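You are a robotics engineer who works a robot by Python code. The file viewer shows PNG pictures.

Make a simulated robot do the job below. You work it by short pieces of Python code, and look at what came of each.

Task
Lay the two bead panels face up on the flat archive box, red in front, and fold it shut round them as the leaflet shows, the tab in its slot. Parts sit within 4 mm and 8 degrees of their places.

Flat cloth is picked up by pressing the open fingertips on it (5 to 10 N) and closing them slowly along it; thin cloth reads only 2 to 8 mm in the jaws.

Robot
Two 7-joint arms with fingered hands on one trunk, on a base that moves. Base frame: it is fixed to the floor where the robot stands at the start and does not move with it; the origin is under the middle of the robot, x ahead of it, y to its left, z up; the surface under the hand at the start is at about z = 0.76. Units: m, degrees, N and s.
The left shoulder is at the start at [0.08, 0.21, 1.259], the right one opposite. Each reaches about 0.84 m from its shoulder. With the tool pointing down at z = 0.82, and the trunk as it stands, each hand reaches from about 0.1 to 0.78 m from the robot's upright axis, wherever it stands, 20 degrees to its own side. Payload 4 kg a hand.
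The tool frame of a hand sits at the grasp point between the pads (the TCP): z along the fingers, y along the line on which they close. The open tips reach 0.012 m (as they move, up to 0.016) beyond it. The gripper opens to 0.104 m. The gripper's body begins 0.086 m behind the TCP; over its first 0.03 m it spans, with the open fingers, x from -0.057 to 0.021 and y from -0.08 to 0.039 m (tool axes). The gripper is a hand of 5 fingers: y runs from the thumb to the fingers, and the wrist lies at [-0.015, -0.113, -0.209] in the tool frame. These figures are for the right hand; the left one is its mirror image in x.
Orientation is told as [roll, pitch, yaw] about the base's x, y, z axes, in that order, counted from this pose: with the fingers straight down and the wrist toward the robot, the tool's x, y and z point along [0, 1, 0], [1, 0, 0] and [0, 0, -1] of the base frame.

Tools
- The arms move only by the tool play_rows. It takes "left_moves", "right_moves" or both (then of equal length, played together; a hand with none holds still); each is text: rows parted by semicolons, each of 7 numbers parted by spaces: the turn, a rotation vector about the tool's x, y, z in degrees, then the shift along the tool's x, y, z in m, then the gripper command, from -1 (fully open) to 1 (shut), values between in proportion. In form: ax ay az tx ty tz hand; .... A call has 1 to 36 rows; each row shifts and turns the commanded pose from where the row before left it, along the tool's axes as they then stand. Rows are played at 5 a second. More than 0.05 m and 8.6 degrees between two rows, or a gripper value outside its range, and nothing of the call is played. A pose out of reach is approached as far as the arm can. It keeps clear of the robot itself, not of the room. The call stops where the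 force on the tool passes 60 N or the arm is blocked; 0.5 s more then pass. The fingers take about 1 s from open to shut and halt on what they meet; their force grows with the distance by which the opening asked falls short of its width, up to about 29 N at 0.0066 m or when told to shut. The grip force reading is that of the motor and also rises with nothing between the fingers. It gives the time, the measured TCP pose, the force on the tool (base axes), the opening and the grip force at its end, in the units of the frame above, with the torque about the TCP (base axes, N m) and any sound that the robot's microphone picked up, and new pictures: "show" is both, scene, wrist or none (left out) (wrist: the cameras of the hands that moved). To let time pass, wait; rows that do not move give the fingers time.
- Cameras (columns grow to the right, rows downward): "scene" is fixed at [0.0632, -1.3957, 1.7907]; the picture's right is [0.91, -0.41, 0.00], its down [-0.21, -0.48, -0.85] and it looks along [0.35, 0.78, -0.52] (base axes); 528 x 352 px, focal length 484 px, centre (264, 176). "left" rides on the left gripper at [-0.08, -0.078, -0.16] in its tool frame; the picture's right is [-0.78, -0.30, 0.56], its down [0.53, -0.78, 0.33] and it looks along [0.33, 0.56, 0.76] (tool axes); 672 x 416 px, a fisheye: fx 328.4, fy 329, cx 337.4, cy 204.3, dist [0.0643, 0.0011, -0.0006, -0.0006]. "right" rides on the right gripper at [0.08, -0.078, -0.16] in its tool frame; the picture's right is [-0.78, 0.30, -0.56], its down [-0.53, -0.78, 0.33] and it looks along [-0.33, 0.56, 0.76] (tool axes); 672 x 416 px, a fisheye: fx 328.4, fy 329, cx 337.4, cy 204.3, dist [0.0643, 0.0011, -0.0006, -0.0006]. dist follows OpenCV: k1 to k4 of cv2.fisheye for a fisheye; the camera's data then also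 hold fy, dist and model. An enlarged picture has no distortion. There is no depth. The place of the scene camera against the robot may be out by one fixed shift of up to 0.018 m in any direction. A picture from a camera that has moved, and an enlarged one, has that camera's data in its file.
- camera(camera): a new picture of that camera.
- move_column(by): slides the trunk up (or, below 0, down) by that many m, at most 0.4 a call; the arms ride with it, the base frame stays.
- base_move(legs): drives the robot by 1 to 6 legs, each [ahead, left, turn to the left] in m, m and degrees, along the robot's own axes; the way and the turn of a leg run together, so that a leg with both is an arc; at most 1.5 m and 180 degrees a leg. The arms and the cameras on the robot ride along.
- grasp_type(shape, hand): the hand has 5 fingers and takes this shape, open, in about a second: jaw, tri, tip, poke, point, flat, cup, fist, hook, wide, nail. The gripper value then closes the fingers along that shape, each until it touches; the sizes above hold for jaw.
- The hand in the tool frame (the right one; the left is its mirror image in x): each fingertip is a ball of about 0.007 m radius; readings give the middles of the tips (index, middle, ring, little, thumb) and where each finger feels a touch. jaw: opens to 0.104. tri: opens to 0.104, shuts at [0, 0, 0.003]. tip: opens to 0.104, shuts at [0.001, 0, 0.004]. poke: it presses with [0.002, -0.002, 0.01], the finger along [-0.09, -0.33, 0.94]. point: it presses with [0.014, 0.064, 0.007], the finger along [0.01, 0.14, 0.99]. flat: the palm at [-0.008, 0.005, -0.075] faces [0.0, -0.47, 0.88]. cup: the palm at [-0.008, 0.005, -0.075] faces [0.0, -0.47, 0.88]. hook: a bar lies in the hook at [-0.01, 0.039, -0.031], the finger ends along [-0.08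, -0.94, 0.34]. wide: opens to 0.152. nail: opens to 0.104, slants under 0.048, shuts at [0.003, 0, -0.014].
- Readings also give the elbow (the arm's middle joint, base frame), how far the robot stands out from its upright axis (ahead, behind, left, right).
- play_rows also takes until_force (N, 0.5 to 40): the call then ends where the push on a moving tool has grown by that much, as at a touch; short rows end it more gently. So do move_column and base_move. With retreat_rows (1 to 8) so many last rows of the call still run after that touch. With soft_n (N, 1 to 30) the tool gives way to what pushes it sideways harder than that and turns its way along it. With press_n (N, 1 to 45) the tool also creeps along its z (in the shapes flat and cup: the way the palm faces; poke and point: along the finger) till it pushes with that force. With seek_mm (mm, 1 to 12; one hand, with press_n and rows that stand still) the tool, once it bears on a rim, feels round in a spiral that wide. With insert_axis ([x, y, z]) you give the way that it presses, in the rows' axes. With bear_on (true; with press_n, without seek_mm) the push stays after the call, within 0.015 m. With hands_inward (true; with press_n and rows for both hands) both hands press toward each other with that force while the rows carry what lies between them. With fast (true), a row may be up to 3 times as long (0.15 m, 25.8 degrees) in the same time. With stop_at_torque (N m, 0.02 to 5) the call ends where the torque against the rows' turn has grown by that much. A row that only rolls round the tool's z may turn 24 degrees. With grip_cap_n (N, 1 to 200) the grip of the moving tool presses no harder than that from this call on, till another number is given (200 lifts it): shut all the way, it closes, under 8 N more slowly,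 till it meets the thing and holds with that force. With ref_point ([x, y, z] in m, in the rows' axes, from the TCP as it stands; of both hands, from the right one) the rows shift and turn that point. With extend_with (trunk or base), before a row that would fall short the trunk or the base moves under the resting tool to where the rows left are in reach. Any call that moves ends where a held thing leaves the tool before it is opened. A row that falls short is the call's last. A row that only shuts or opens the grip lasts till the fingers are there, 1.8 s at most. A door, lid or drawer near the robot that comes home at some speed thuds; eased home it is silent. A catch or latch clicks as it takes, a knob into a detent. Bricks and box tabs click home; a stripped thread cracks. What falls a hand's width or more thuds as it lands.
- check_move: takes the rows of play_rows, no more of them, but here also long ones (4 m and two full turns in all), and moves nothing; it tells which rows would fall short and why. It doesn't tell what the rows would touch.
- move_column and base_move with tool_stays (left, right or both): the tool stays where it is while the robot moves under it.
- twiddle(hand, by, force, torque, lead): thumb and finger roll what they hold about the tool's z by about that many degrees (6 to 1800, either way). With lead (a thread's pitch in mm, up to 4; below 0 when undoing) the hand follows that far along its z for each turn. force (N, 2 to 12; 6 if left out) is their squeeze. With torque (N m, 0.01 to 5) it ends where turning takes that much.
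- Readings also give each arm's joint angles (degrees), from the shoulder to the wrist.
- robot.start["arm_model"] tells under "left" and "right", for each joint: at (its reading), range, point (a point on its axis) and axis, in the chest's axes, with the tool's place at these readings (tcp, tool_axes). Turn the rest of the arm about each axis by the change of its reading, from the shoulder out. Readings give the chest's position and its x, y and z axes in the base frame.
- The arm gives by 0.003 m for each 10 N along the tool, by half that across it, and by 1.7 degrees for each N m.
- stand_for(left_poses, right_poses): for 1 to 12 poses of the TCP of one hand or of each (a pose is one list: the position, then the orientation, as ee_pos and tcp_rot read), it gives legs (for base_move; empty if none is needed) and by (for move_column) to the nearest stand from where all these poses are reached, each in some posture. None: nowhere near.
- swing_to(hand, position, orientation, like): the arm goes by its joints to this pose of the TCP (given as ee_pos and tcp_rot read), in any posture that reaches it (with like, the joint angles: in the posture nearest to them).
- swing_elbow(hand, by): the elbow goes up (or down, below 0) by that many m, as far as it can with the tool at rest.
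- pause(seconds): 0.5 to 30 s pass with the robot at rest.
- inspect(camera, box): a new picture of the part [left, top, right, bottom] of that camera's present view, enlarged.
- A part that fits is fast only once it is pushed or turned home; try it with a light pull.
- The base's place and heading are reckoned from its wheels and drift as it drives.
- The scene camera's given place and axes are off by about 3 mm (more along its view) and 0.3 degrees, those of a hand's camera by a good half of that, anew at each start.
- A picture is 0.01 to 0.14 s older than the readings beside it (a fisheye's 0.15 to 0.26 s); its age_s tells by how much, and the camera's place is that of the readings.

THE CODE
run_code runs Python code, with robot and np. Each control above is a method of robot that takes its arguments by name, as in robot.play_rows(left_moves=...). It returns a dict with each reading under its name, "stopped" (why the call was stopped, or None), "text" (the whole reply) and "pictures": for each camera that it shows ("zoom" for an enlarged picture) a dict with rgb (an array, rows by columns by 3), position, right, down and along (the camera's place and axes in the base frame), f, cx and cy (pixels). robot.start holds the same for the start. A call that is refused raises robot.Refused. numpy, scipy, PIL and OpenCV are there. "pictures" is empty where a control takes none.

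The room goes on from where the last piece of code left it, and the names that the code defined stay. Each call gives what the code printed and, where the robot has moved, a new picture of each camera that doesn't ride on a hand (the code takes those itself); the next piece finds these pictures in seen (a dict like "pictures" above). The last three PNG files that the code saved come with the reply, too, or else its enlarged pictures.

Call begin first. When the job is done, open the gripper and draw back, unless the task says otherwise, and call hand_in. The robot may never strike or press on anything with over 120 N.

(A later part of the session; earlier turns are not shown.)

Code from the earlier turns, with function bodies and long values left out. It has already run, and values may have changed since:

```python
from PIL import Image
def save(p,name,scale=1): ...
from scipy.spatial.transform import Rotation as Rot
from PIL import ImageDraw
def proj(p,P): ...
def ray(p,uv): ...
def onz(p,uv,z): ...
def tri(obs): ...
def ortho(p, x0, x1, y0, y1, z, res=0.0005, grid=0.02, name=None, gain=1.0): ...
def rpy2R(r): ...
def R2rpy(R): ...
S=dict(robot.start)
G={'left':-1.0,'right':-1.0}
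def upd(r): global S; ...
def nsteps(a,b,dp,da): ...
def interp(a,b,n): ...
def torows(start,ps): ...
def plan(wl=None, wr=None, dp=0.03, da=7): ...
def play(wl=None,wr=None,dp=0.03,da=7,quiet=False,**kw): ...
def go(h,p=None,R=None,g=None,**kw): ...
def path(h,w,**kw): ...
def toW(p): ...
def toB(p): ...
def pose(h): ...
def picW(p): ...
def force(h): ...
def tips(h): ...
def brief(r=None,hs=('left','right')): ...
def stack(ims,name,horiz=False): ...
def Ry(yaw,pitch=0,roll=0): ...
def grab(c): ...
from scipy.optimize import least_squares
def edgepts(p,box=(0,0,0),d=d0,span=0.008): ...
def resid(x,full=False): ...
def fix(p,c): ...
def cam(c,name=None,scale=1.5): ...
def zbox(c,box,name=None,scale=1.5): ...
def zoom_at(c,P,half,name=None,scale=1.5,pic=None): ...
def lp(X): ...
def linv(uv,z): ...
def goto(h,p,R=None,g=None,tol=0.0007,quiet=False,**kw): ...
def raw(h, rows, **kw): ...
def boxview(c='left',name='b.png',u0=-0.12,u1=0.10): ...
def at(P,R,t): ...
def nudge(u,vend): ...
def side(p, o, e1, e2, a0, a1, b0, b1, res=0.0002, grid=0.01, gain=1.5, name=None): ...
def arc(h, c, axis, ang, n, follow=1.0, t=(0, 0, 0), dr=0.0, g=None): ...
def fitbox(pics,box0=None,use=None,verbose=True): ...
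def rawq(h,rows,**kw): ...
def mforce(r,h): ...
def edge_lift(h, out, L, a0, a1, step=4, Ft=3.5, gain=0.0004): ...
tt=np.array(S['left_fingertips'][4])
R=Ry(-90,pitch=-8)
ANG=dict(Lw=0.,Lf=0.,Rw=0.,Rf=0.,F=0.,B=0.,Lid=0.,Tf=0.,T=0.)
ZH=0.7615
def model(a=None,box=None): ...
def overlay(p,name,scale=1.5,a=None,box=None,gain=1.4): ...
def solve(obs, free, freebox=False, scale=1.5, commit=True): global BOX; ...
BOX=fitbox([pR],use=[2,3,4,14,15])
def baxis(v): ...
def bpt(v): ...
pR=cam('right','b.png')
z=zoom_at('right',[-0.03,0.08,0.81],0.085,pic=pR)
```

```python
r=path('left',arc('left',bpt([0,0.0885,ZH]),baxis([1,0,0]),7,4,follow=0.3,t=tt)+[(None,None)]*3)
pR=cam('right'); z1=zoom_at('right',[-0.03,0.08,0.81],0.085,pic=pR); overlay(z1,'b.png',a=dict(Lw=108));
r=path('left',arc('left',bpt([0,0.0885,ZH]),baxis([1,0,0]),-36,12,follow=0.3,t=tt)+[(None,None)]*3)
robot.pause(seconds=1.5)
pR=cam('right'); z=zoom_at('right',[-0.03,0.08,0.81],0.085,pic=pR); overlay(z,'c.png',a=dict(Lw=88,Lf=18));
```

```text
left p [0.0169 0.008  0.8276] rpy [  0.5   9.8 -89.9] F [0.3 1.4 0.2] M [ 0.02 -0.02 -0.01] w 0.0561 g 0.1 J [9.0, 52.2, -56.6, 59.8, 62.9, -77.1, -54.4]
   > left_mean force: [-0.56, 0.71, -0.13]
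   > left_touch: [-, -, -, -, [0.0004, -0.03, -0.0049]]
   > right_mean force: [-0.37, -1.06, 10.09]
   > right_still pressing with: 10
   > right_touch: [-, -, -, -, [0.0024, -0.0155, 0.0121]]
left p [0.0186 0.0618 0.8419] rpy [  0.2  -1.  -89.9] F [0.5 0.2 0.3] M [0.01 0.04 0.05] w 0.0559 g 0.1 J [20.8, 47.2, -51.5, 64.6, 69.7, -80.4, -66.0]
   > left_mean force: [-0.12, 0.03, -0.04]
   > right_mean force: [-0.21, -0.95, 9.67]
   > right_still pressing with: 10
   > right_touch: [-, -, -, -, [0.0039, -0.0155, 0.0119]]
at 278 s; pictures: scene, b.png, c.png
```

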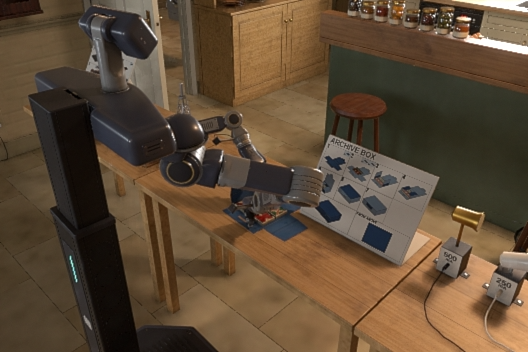

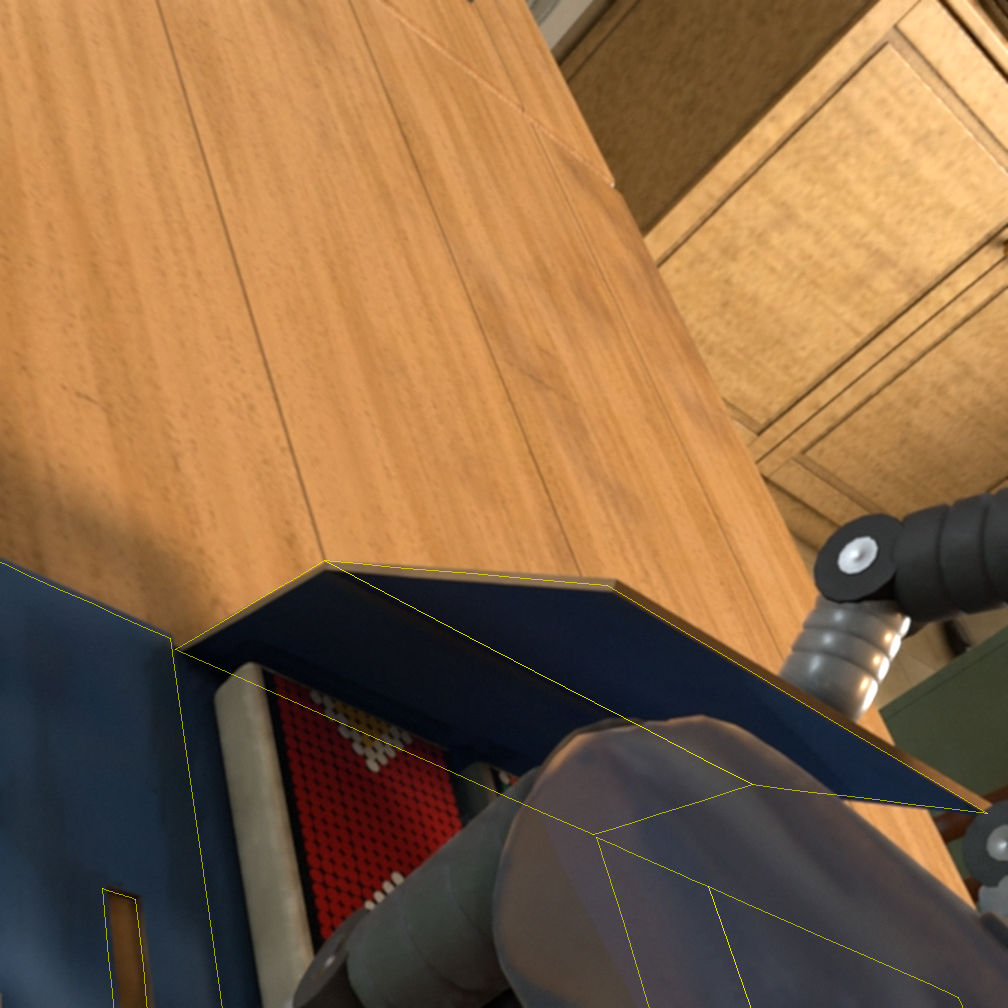

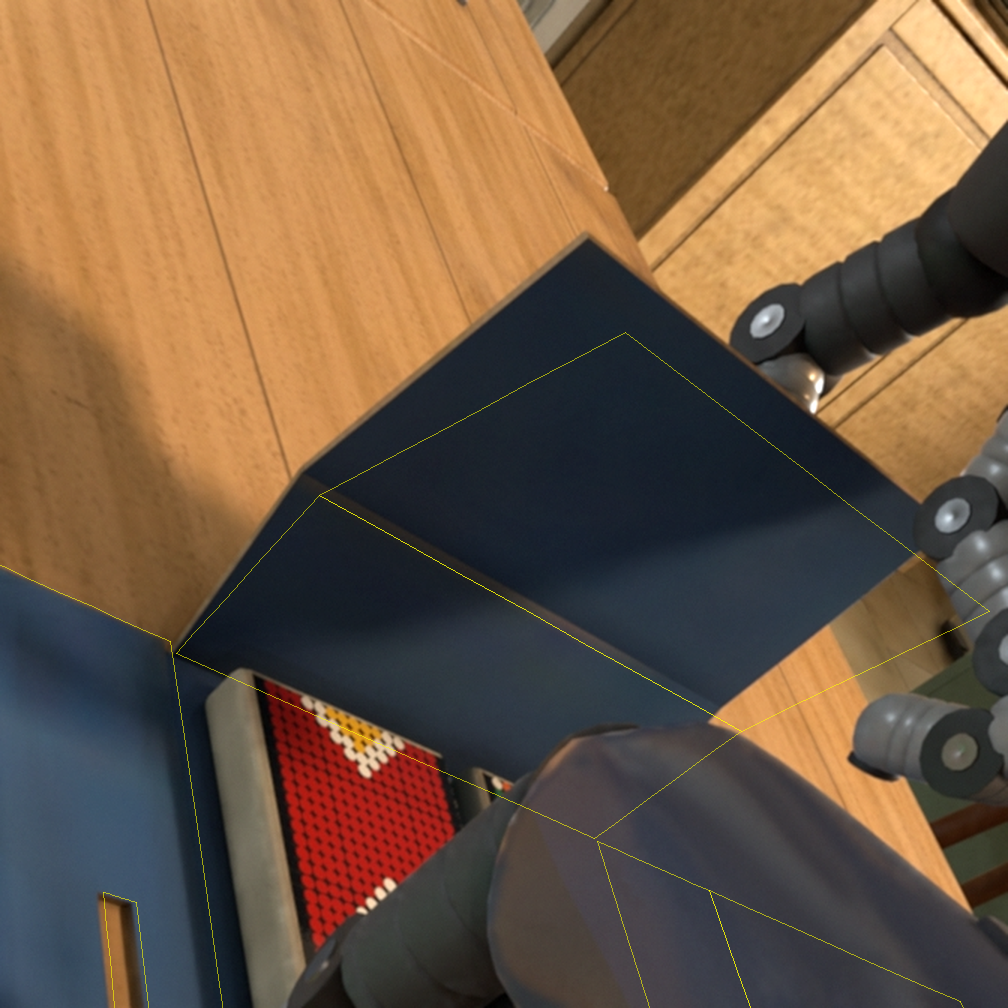

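```python
solve([(z,{'Lw0f':(172,650),'Lw1f':(301,470),'Lf1f':(586,235),'Lw1b':(714,718)})],['Lw','Lf'],True,commit=False)
r=path('left',arc('left',bpt([0,0.0885,ZH]),baxis([1,0,0]),-12,4,follow=0.3,t=tt)+[(None,None)]*1)
robot.pause(seconds=8)
pR=cam('right'); z=zoom_at('right',[-0.03,0.08,0.81],0.085,pic=pR); overlay(z,'c.png',a=dict(Lw=77,Lf=15));
```

```text
{'Lw': 74.9, 'Lf': 17.9} box [-0.0038 -0.0086] -3.45 res mm [1.3 0.9 0.1 2.3]
left p [0.0187 0.0778 0.8393] rpy [ -0.   -4.7 -89.9] F [-0.5 -0.   0.1] M [ 0.02 -0.04 -0.02] w 0.0559 g 0.1 J [23.6, 45.6, -49.7, 63.7, 72.4, -81.3, -70.9]
   > right_still pressing with: 10
   > right_touch: [-, -, -, -, [0.0028, -0.0153, 0.0118]]
at 288 s; pictures: scene, c.png
```

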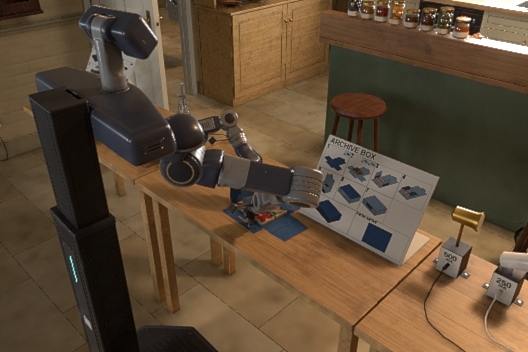

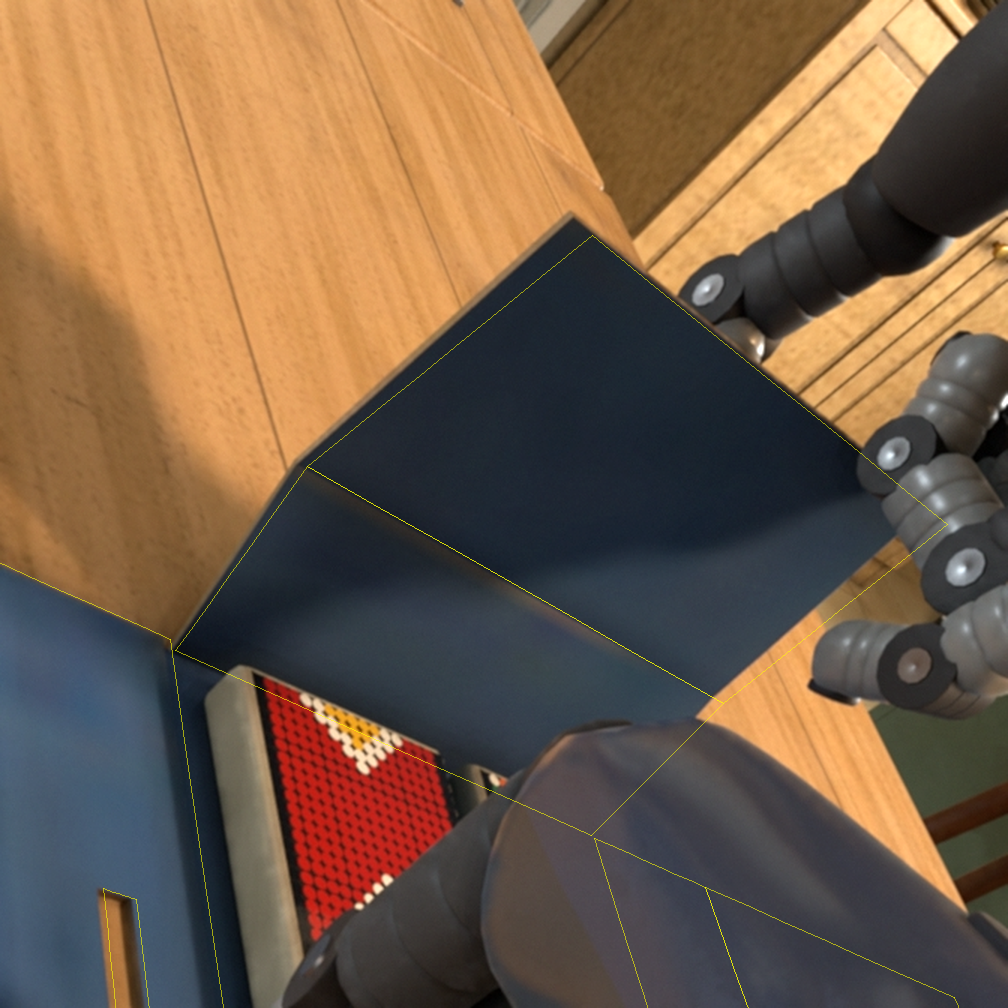

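```python
r=path('left',arc('left',bpt([0,0.0885,ZH]),baxis([1,0,0]),56,16,follow=0.3,t=tt)+[(None,None)]*3)
pR=cam('right'); z1=zoom_at('right',[-0.03,0.08,0.81],0.085,pic=pR); overlay(z1,'a.png',a=dict(Lw=116,Lf=25));
for i in range(3):
    r=upd(robot.pause(seconds=5)); print(mforce(r,'left'))
pR=cam('right'); z2=zoom_at('right',[-0.03,0.08,0.81],0.085,pic=pR); overlay(z2,'b.png',a=dict(Lw=116,Lf=25));
r=path('left',arc('left',bpt([0,0.0885,ZH]),baxis([1,0,0]),-52,14,follow=0.3,t=tt)+[(None,None)]*3)
robot.pause(seconds=6)
pR=cam('right'); z=zoom_at('right',[-0.03,0.08,0.81],0.085,pic=pR); overlay(z,'c.png',a=dict(Lw=82,Lf=16));
```

```text
left p [ 0.0173 -0.0013  0.8179] rpy [  0.6  12.2 -89.8] F [-0.2  1.   1.6] M [ 0.06 -0.01 -0.02] w 0.0558 g 0.0 J [5.9, 53.0, -57.2, 57.1, 61.4, -76.1, -53.0]
   > left_mean force: [-0.12, 0.42, 0.5]
   > left_touch: [-, -, -, -, [0.0037, -0.0333, -0.0002]]
   > right_mean force: [-0.3, -0.72, 8.97]
   > right_still pressing with: 10
   > right_touch: [-, -, -, -, [0.0029, -0.0149, 0.0121]]
[-0.009   0.4143  0.48  ]
[0.0574 0.4237 0.46  ]
[-0.0912  0.4207  0.42  ]
left p [0.0185 0.0711 0.8383] rpy [  0.1  -3.5 -89.9] F [-0.1 -0.2  0.1] M [-0.01  0.    0.02] w 0.0553 g 0.2 J [22.4, 45.9, -50.0, 63.9, 71.1, -80.8, -69.4]
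   > left_mean force: [-0.11, 0.45, 0.15]
   > right_mean force: [0.28, -0.74, 9.76]
   > right_still pressing with: 10
   > right_touch: [-, -, -, -, [0.0039, -0.0155, 0.0122]]
at 316 s; pictures: scene, a.png, b.png, c.png
```

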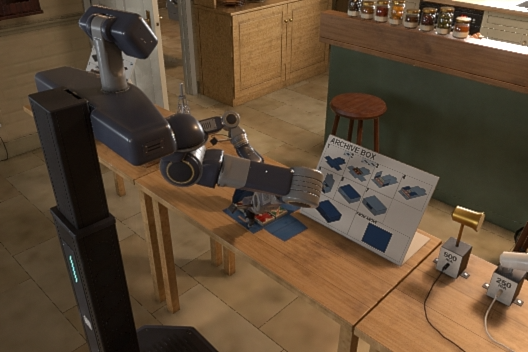

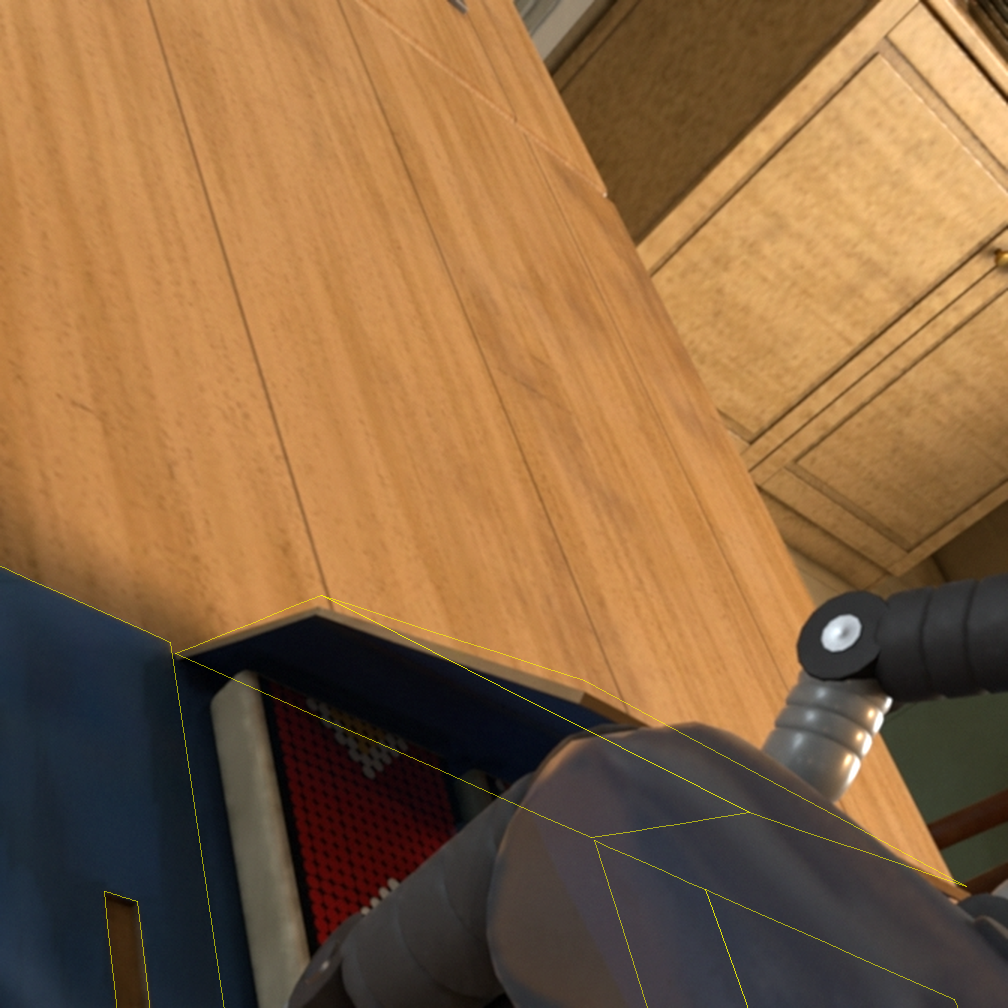

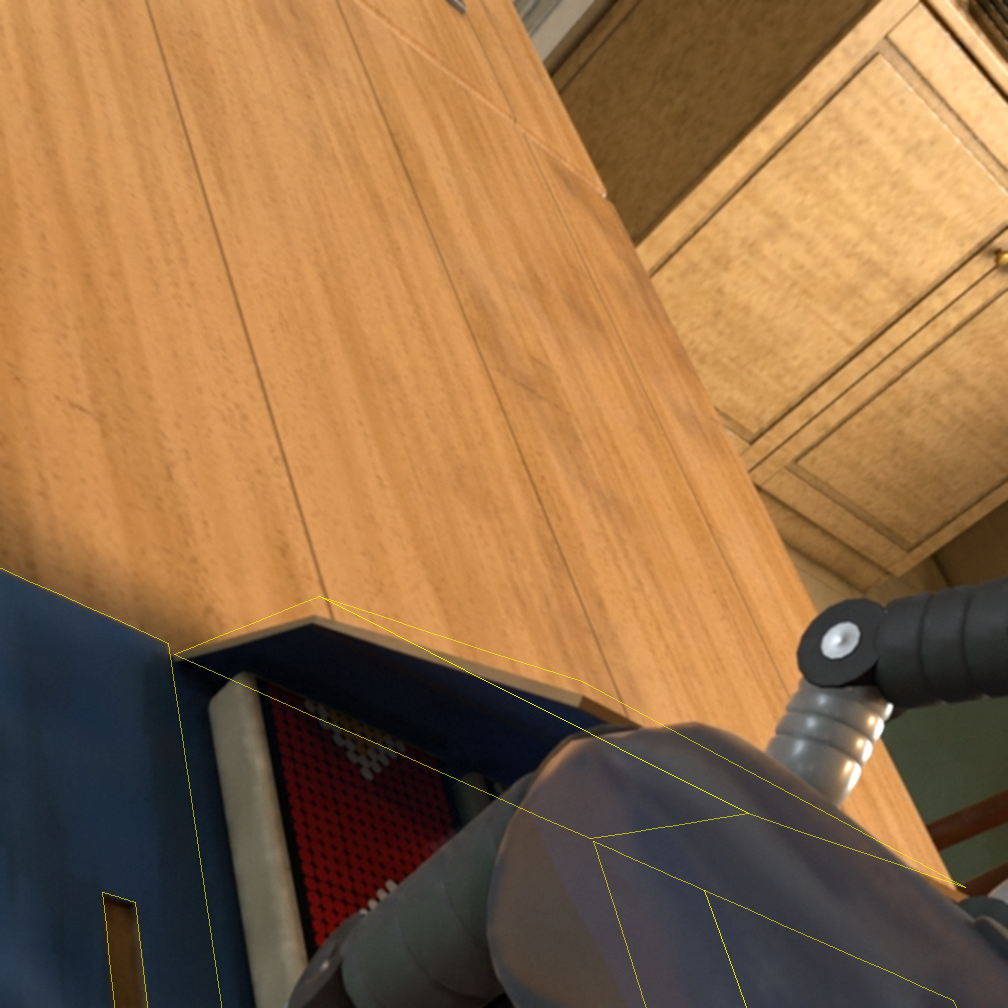

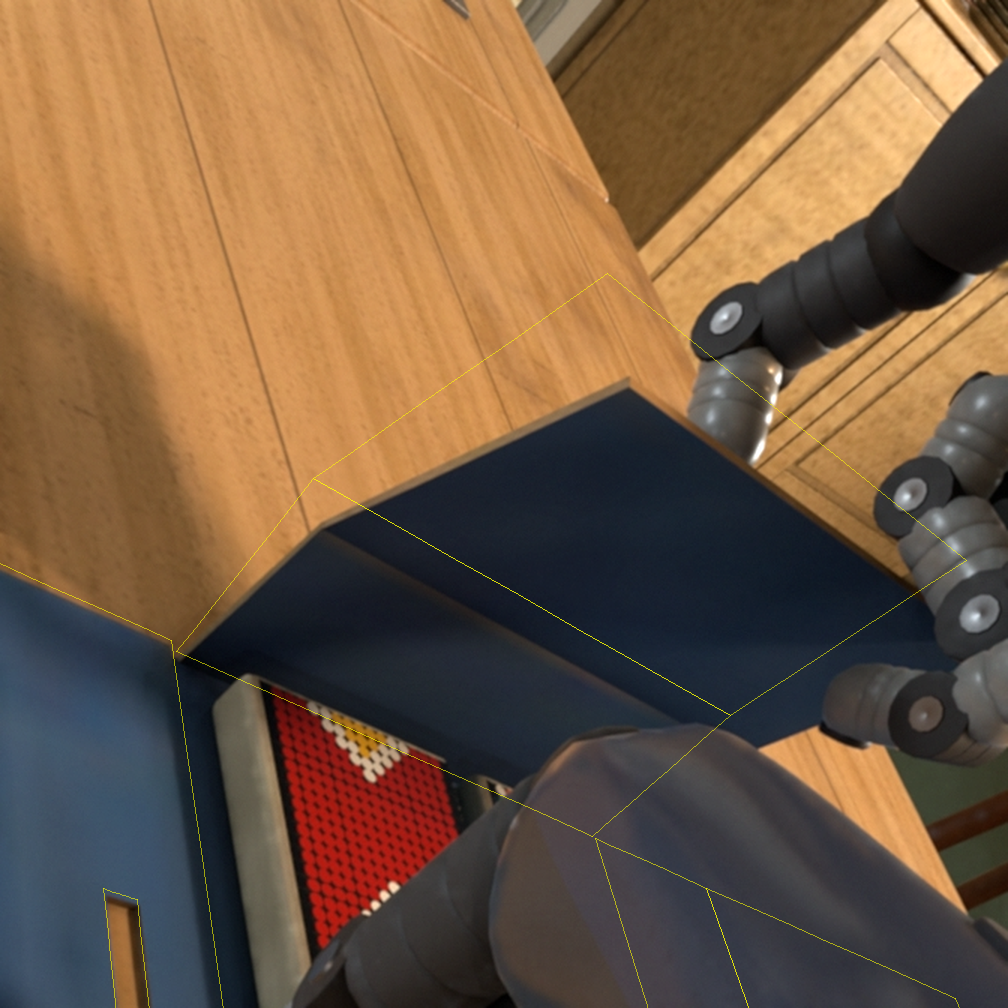

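```python
solve([(z2,{'Lw0f':(176,657),'Lw1f':(314,620),'Lf1f':(582,700),'S1l':(102,893),'S0l':(137,902)})],['Lw','Lf'],True,commit=False)
solve([(z,{'Lw0f':(179,657),'Lw1f':(322,528),'Lf1f':(629,382),'S1l':(104,891),'S0l':(137,902)})],['Lw','Lf'],True,commit=False)
p,R=pose('left'); go('left',p+[0,0.0,0.06],R)
goto('left',[-0.06,0.20,0.90],Ry(-70,pitch=-15))
robot.pause(seconds=5)
pR=cam('right'); z=zoom_at('right',[-0.03,0.08,0.81],0.085,pic=pR); overlay(z,'c.png',a=dict(Lw=94,Lf=16));
pL=cam('left'); zl=zoom_at('left',[-0.0,0.04,0.80],0.13,pic=pL); overlay(zl,'b.png',a=dict(Lw=94,Lf=16));
```

```text
{'Lw': 121.5, 'Lf': 17.9} box [ 0.0002 -0.0063] -2.52 res mm [0.3 0.4 0.1 0.1 0.3]
{'Lw': 97.3, 'Lf': 11.1} box [-0.     -0.0068] -2.41 res mm [0.6 0.5 0.7 0.3 0.2]
left p [0.0189 0.0715 0.9001] rpy [  0.2  -3.5 -89.9] F [ 0.6 -0.2  0.4] M [ 0.05 -0.01 -0.02] w 0.0553 g 0.2 J [23.0, 50.7, -49.2, 69.4, 73.4, -86.0, -62.3]
   > right_still pressing with: 10
   > right_touch: [-, -, -, -, [0.003, -0.0155, 0.012]]
left p [-0.0618  0.2001  0.9001] rpy [ -0.3 -15.4 -70. ] F [-1.   0.  -0.6] M [ 0.02  0.   -0.03] w 0.0553 g 0.1 J [57.3, 26.8, -45.1, 94.9, 71.2, -94.5, -63.9]
   > right_still pressing with: 10
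   > right_touch: [-, -, -, -, [0.0041, -0.0148, 0.0119]]
at 325 s; pictures: scene, c.png, b.png
```

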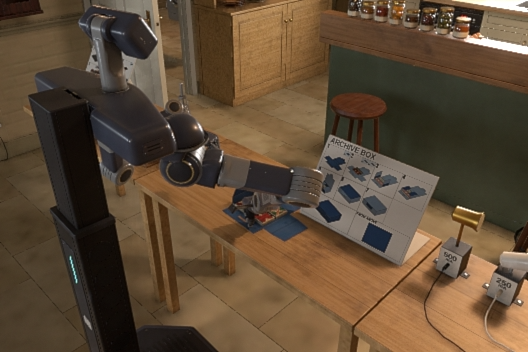

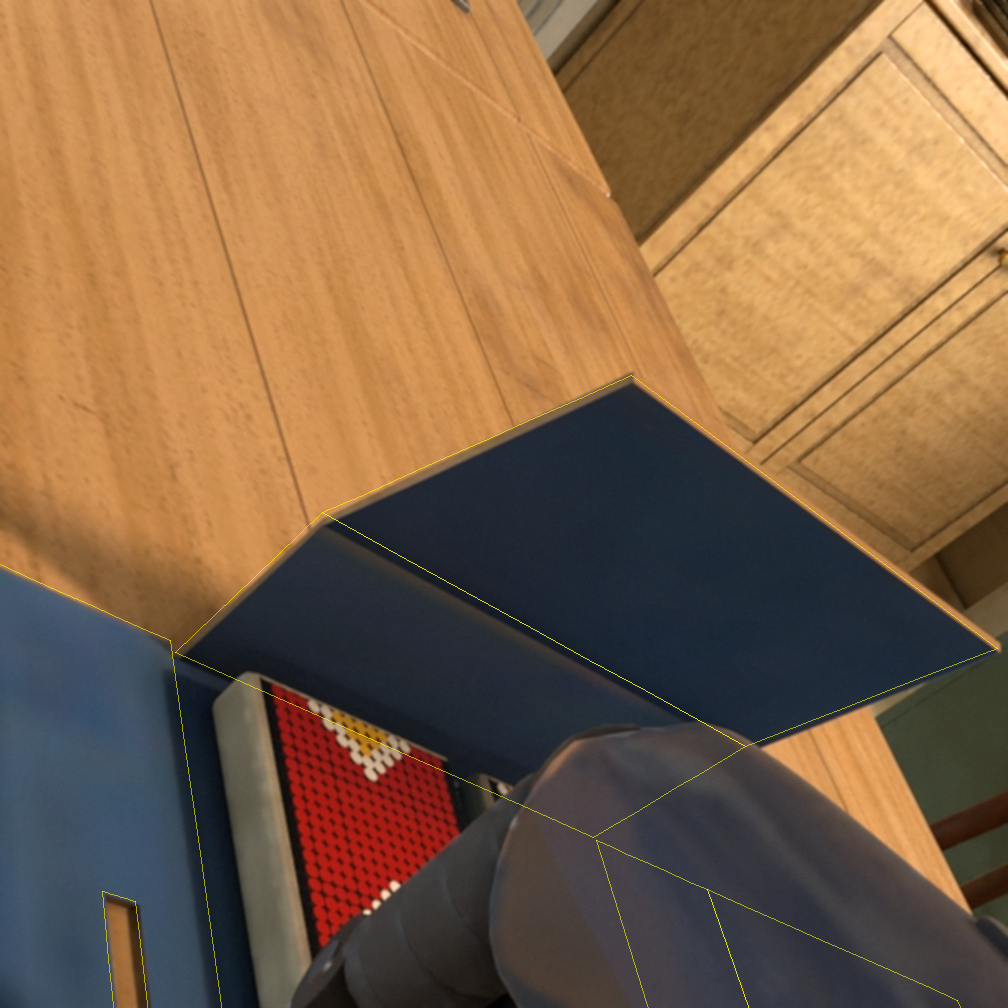

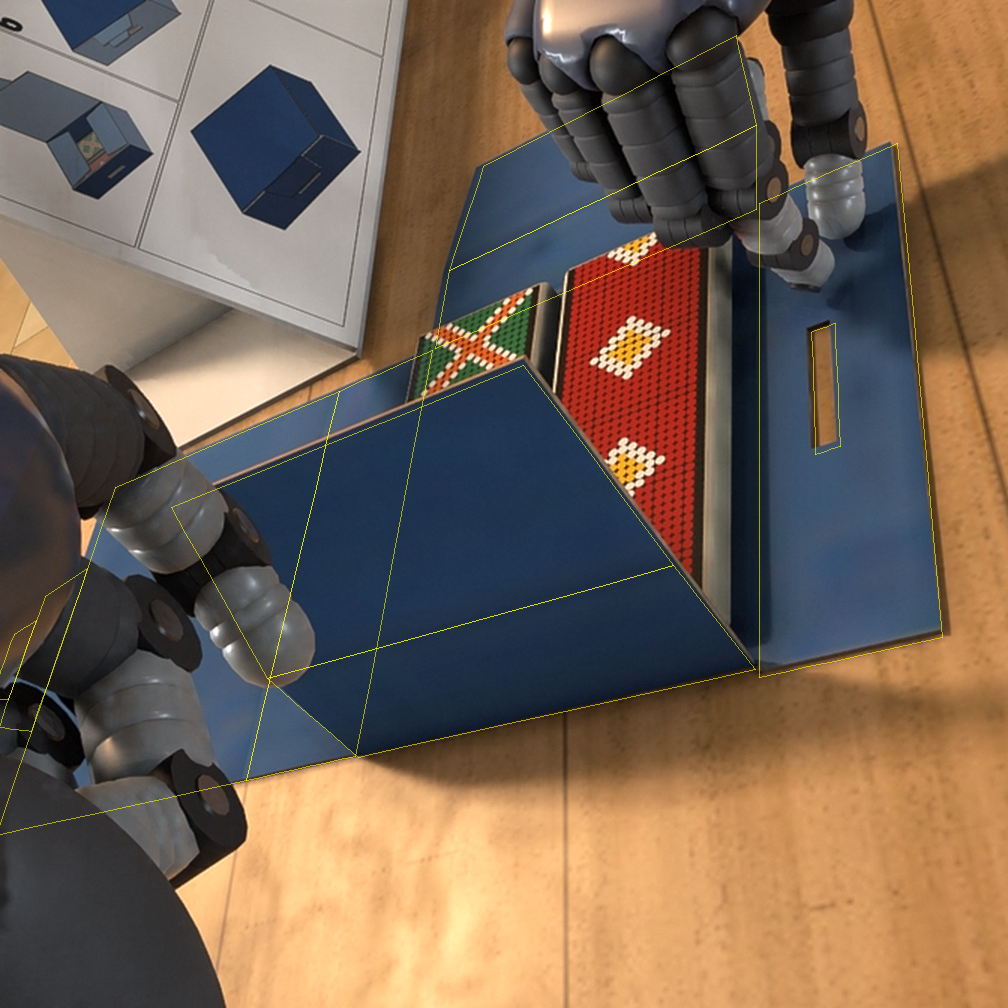

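```python
ANG.update(Lw=95,Lf=13); BOX=np.array([0.0,-0.0063,np.radians(-2.4)])
raw('right',[((0,0,0.002),0.85)]*4+[((-0.002,0,0.01),0.85)]*4)
goto('right',[-0.04,-0.20,0.86],Ry(80,pitch=-8),g=-1)
r=upd(robot.grasp_type(shape='nail',hand='right')); G['right']=-1
goto('right',[-0.035,-0.175,0.80],Ry(88,pitch=-8),g=-0.08)
r=upd(robot.grasp_type(shape='tip',hand='left')); G['left']=-1
RHL=Ry(-20,pitch=-22)
path('left',[([-0.12,0.15,0.88],Ry(-30,pitch=-20),0.85),([-0.10,0.04,0.82],RHL,0.85)],dp=0.02,da=5)
goto('left',[-0.088,0.035,0.785],RHL,g=0.85)
print(tips('left'),toW(S['left_elbow']),toW(S['right_elbow']))
pL=cam('left'); overlay(pL,'a.png'); fitbox([pL]); pR=cam('right'); overlay(pR,'b.png'); fitbox([pR]);
```

```text
right p [-0.1001 -0.0523  0.82  ] rpy [-0.1 -9.9 65.4] F [0.2 0.2 0.4] M [0.01 0.02 0.01] w 0.0091 g 0.0 J [49.0, 78.8, -128.1, 103.0, 69.3, -9.9, -2.7]
right p [-0.0393 -0.1998  0.8605] rpy [ 0.1 -8.1 80. ] F [-0.9  0.8 -0.5] M [ 0.01 -0.03 -0.01] w 0.0993 g 0.0 J [45.9, 100.8, -142.7, 80.5, 7.1, 42.7, 62.5]
right p [-0.036  -0.174   0.8004] rpy [-0.2 -8.4 88.3] F [0.3 0.1 0.6] M [ 0.01 -0.01  0.01] w 0.056 g 0.1 J [44.0, 85.4, -134.5, 69.3, -12.5, 46.5, 67.1]
left p [-0.0999  0.0384  0.8164] rpy [ -0.3 -21.8 -19.7] F [ 0.3 -0.4 -0.5] M [ 0.02  0.   -0.01] w 0.0098 g 0.0 J [30.7, -28.5, -43.1, 110.9, -1.4, -32.0, -20.5]
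left p [-0.0883  0.0367  0.786 ] rpy [ -0.4 -22.1 -19.7] F [-0.5  0.6 -0.5] M [-0.   -0.01  0.  ] w 0.0098 g 0.0 J [30.2, -25.0, -42.1, 103.7, 1.2, -27.0, -20.2]
[[-0.078   0.0329  0.7858]
 [-0.105   0.0529  0.8284]
 [-0.1058  0.0703  0.8348]
 [-0.1043  0.0818  0.8407]
 [-0.0985  0.0402  0.7787]] [-0.5517  0.1651  0.9403] [-0.2192 -0.4143  1.2032]
box [ 0.0047 -0.0095] -1.0 n 33 [1, 2, 3, 4, 6] rms 1.19
box [-0.0005 -0.0034] -1.92 n 24 [1, 2, 4, 15] rms 0.18
at 342 s; pictures: scene, a.png, b.png
```

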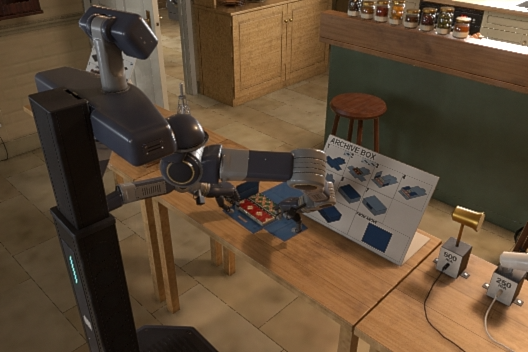

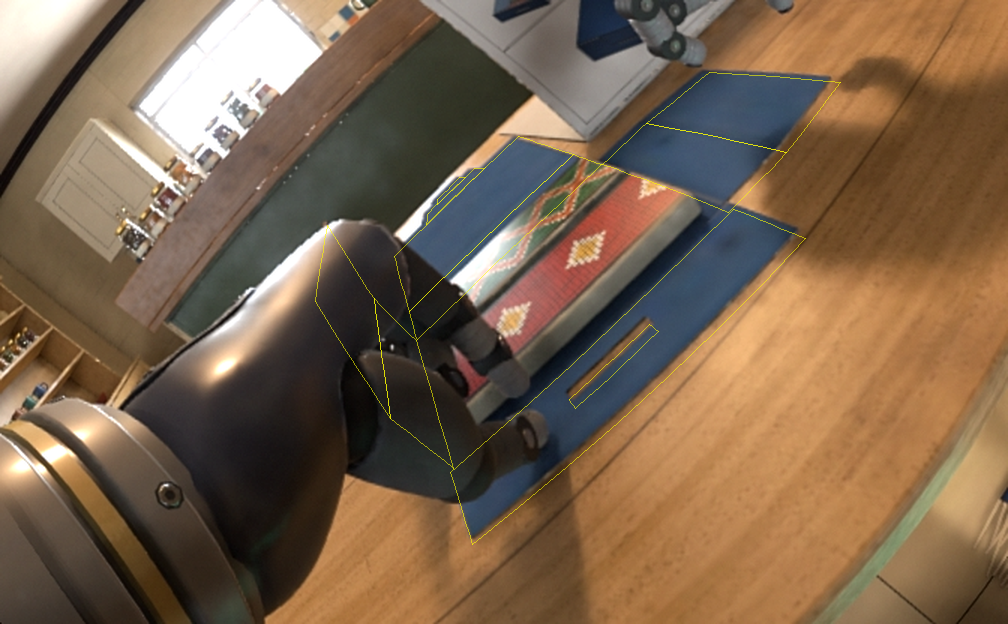

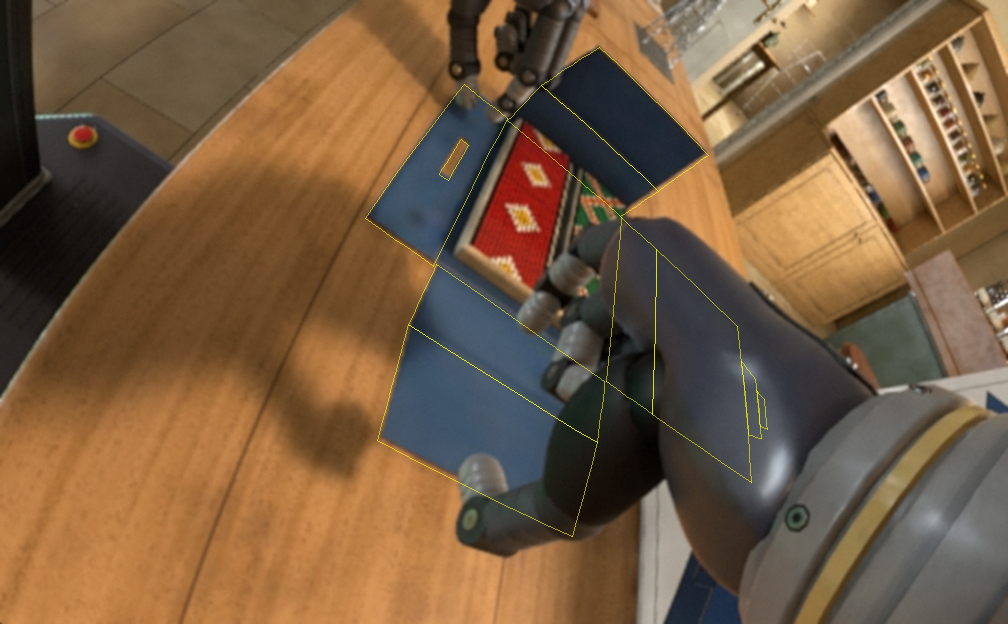

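```python
def hold(h,N=10):
    g=G[h]
    r=raw(h,[((0,0,-0.001),g)]*30,until_force=1.5)
    R=pose(h)[1]
    try: r=raw(h,[((0,0,0),g)]*8,press_n=N,bear_on=True,insert_axis=[float(k) for k in R.T@[0,0,-1]])
    except robot.Refused as e:
        print('refused',e); r=raw(h,[((0,0,0),g)]*8,press_n=N,bear_on=True)
hold('left')
gr=-0.08; RR=Ry(88,pitch=-8); tt=np.array(S['right_fingertips'][4]); print(tt)
goto('right',at([-0.04,-0.211,0.785],RR,tt),RR,g=gr)
r=raw('right',[((0,0,-0.0015),gr)]*24,until_force=1.5)
r=raw('right',[((0,0,0),gr)]*4,press_n=4)
for i in range(8):
    r=rawq('right',[((0,0.001,0),gr)]*2+[((0,0,0),gr)]*3,press_n=4); F=mforce(r,'right'); print(tips('right')[4],F,r.get('right_touch'))
    if F[1]<-3.5: break
pL=cam('left'); z=zoom_at('left',tips('right')[4],0.05,'c.png',pic=pL)
```

```text
left p [-0.0883  0.0371  0.7789] rpy [ -0.3 -22.2 -19.7] F [-0.1  0.3  1.4] M [-0.    0.05  0.  ] w 0.0097 g 0.0 J [29.8, -24.9, -41.6, 102.4, 1.5, -25.8, -20.4]
   > left_touch: [-, -, -, -, [-0.0041, -0.0147, 0.0119]]
   > stopped in row 9 (left hand): the force on the tool changed by as much as was asked; the commanded pose now lies on the row's line, as far along as the tool got
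left p [-0.0876  0.0365  0.7766] rpy [ -0.5 -22.5 -20.1] F [-0.7  0.  10.4] M [-0.05  0.07  0.01] w 0.0095 g 0.0 J [28.7, -24.2, -40.7, 101.9, 2.8, -25.3, -20.9]
   > left_mean force: [-2.08, -0.02, 8.49]
   > left_still pressing with: 10
   > left_touch: [-, -, -, -, [-0.0027, -0.013, 0.0113]]
   > right_mean force: [0.03, -0.08, 0.0]
[ 0.0004 -0.0364 -0.0089]
right p [-0.0377 -0.1738  0.7809] rpy [-0.1 -7.8 87.7] F [ 0.4 -0.3  0.1] M [-0.04  0.    0.03] w 0.056 g 0.0 J [44.7, 80.6, -132.2, 67.1, -18.5, 45.5, 69.1]
   > left_still pressing with: 10
   > left_touch: [-, -, -, -, [-0.0037, -0.0145, 0.0123]]
right p [-0.0372 -0.1728  0.766 ] rpy [-0.1 -7.8 87.7] F [-0.3 -0.1 -0.2] M [-0.01 -0.01  0.04] w 0.0562 g 0.1 J [43.9, 78.2, -132.3, 64.5, -18.8, 45.7, 67.9]
   > left_still pressing with: 10
   > left_touch: [-, -, -, -, [-0.0029, -0.0148, 0.012]]
   > stopped in row 12 (right hand): the force on the tool changed by as much as was asked; the commanded pose now lies on the row's line, as far along as the tool got
right p [-0.0376 -0.172   0.7634] rpy [-0.2 -7.7 87.7] F [-0.9  0.7  4.6] M [-0.15  0.01 -0.01] w 0.056 g 0.0 J [43.8, 78.0, -132.4, 64.3, -18.8, 45.7, 67.9]
   > left_mean force: [1.86, -0.61, 9.64]
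   > left_still pressing with: 10
   > left_touch: [-, -, -, -, [-0.003, -0.0141, 0.0116]]
   > right_mean force: [-0.09, -0.15, 2.71]
   > right_touch: [-, -, -, -, [-0.0045, -0.0327, 0.0011]]
[-0.0399 -0.2081  0.7689] [-1.4591 -1.1146  4.82  ] [None, None, None, None, [-0.0032, -0.0343, 0.0001]]
[-0.0382 -0.2065  0.7703] [-0.0838 -1.3534  3.09  ] [None, None, None, None, [-0.0039, -0.033, 0.0004]]
[-0.0387 -0.2042  0.7699] [ 0.1249 -1.3599  3.41  ] [None, None, None, None, [-0.0028, -0.0337, 0.0007]]
[-0.0386 -0.203   0.7684] [ 0.4164 -0.8669  3.09  ] [None, None, None, None, [-0.0031, -0.0332, 0.0002]]
[-0.0391 -0.1987  0.7688] [-0.9948 -1.6496  4.69  ] [None, None, None, None, [-0.0045, -0.0339, 0.0013]]
[-0.0369 -0.2003  0.7693] [-1.3862 -3.7963  4.21  ] [None, None, None, None, [-0.0037, -0.0342, 0.0005]]
at 362 s; pictures: scene, c.png
```

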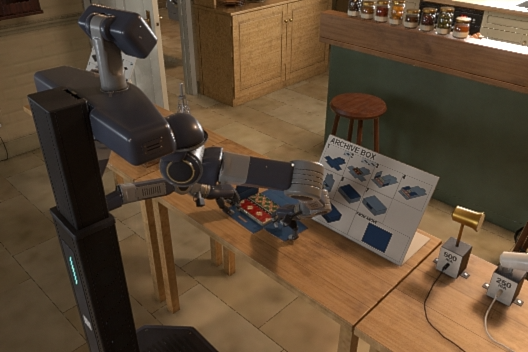

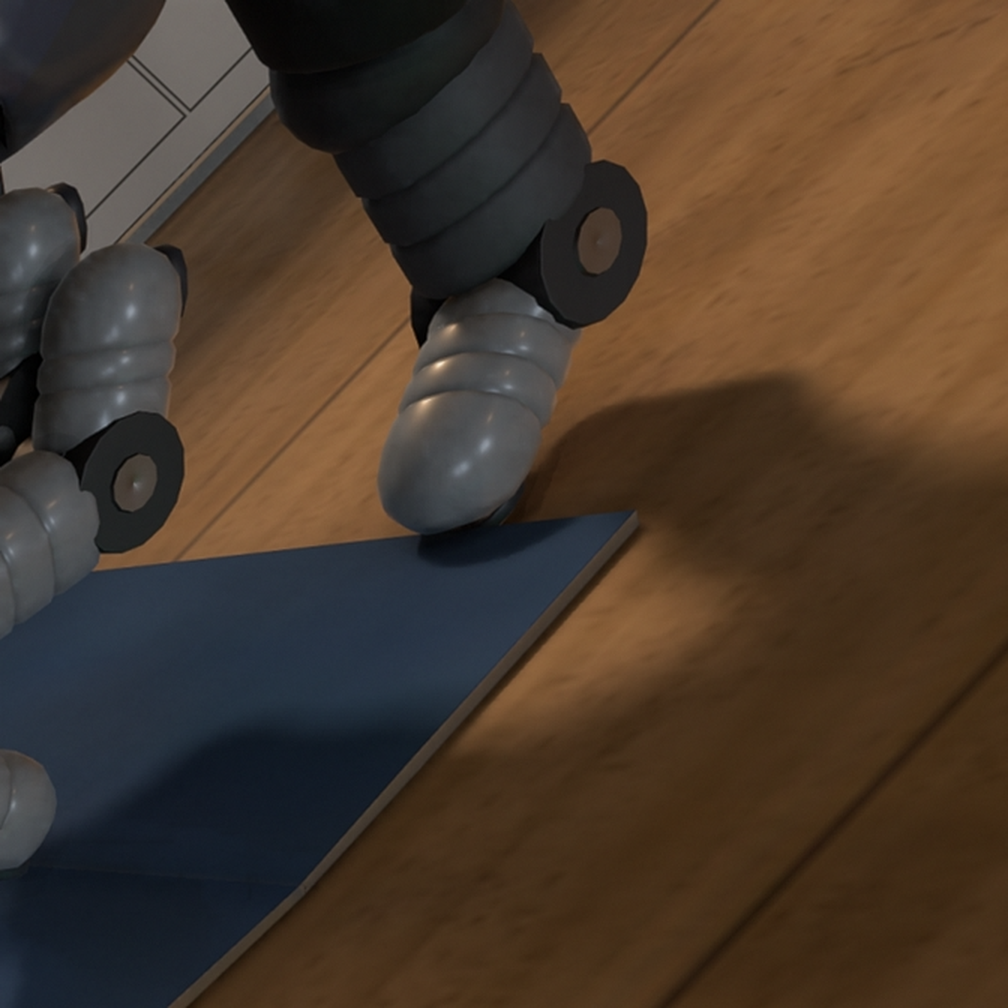

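```python
r=rawq('right',[((0,0.0005,0.001),gr),((0,0,0.001),gr)]+[((0,0,0),gr)]*3); print(mforce(r,'right'),pose('right')[0])
a=edge_lift('right',baxis([0,-1,0]),0.06,0,48,Ft=4.3)
pL=cam('left'); z=zoom_at('left',[-0.04,-0.14,0.79],0.075,pic=pL); overlay(z,'c.png',a=dict(Rw=8,Rf=40));
```

```text
[-0.1739 -2.7889  0.15  ] [-0.0362 -0.1617  0.767 ]
4 axial 3.4 trans -0.5 corr 0.0 [-0.0367 -0.1631  0.7716] [None, None, None, None, [-0.0034, -0.0339, -0.0004]]
8 axial 4.0 trans -0.5 corr -0.3 [-0.0351 -0.1625  0.7745] [None, None, None, None, [-0.0033, -0.0336, 0.0001]]
12 axial 5.8 trans -1.1 corr -0.1 [-0.034  -0.1611  0.7777] [None, None, None, None, [-0.0039, -0.0338, 0.0004]]
16 axial 4.6 trans -0.8 corr 0.6 [-0.0359 -0.1606  0.7827] [None, None, None, None, [-0.0038, -0.0342, 0.0008]]
20 axial 4.6 trans -1.0 corr 0.1 [-0.0343 -0.1587  0.7879] [None, None, None, None, [-0.0039, -0.0343, 0.0012]]
24 axial 5.1 trans -1.5 corr 0.1 [-0.0352 -0.1573  0.7924] [None, None, None, None, [-0.0044, -0.0341, 0.001]]
28 axial 4.9 trans -1.2 corr 0.3 [-0.0356 -0.1559  0.7969] [None, None, None, None, [-0.0049, -0.0341, 0.0011]]
32 axial 6.1 trans -1.6 corr 0.2 [-0.0348 -0.1552  0.7991] [None, None, None, None, [-0.0038, -0.0351, 0.0006]]
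36 axial 5.5 trans -1.9 corr 0.7 [-0.0356 -0.1526  0.8041] [None, None, None, None, [-0.0044, -0.0342, -0.0001]]
40 axial 5.3 trans -2.2 corr 0.5 [-0.0346 -0.1506  0.8067] [None, None, None, None, [-0.0045, -0.0334, -0.0002]]
44 axial 4.7 trans -2.2 corr 0.4 [-0.0363 -0.1489  0.8099] [None, None, None, None, [-0.0042, -0.0337, 0.001]]
48 axial 4.1 trans -1.7 corr 0.1 [-0.0349 -0.1456  0.8125] [None, None, None, None, [-0.0029, -0.033, 0.0002]]
at 378 s; pictures: scene, c.png
```

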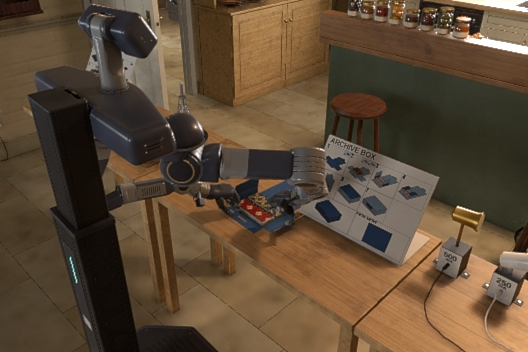

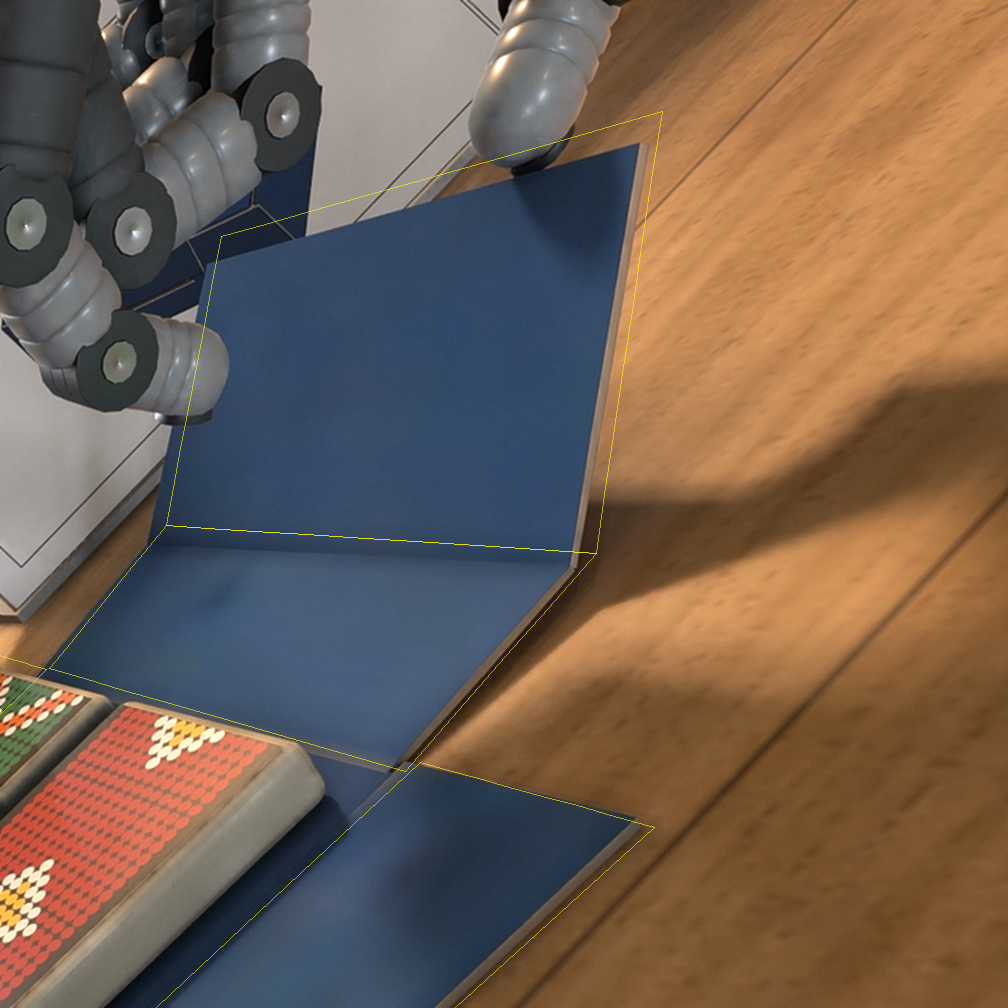

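```python
robot.pause(seconds=4)
r=rawq('right',[((0,-0.0015,-0.0005),gr)]*8+[((0,-0.003,0.001),gr)]*5+[((0,0,0),gr)]*5); brief(r,['right'])
pL=cam('left'); z=zoom_at('left',[-0.04,-0.14,0.79],0.075,pic=pL); overlay(z,'c.png',a=dict(Rw=2,Rf=20));
pR=cam('right'); b=fitbox([pR],use=[2,3,4,15,5,6]); overlay(pR,'b.png',a=dict(Rw=2,Rf=20),box=b);
```

```text
right p [-0.0355 -0.1688  0.8133] rpy [-0.1 -8.  87.8] F [ 0.1 -0.8 -0.5] M [0.   0.   0.02] w 0.0558 g 0.0 J [45.2, 85.3, -131.2, 71.2, -18.1, 45.9, 72.1]
   > left_mean force: [-0.69, 0.86, 9.98]
   > left_still pressing with: 10
   > left_touch: [-, -, -, -, [-0.0032, -0.0154, 0.0127]]
   > right_mean force: [-0.08, -0.08, -0.03]
box [ 0.0009 -0.0017] -1.09 n 21 [2, 3, 4, 15] rms 0.09
at 386 s; pictures: scene, c.png, b.png
```

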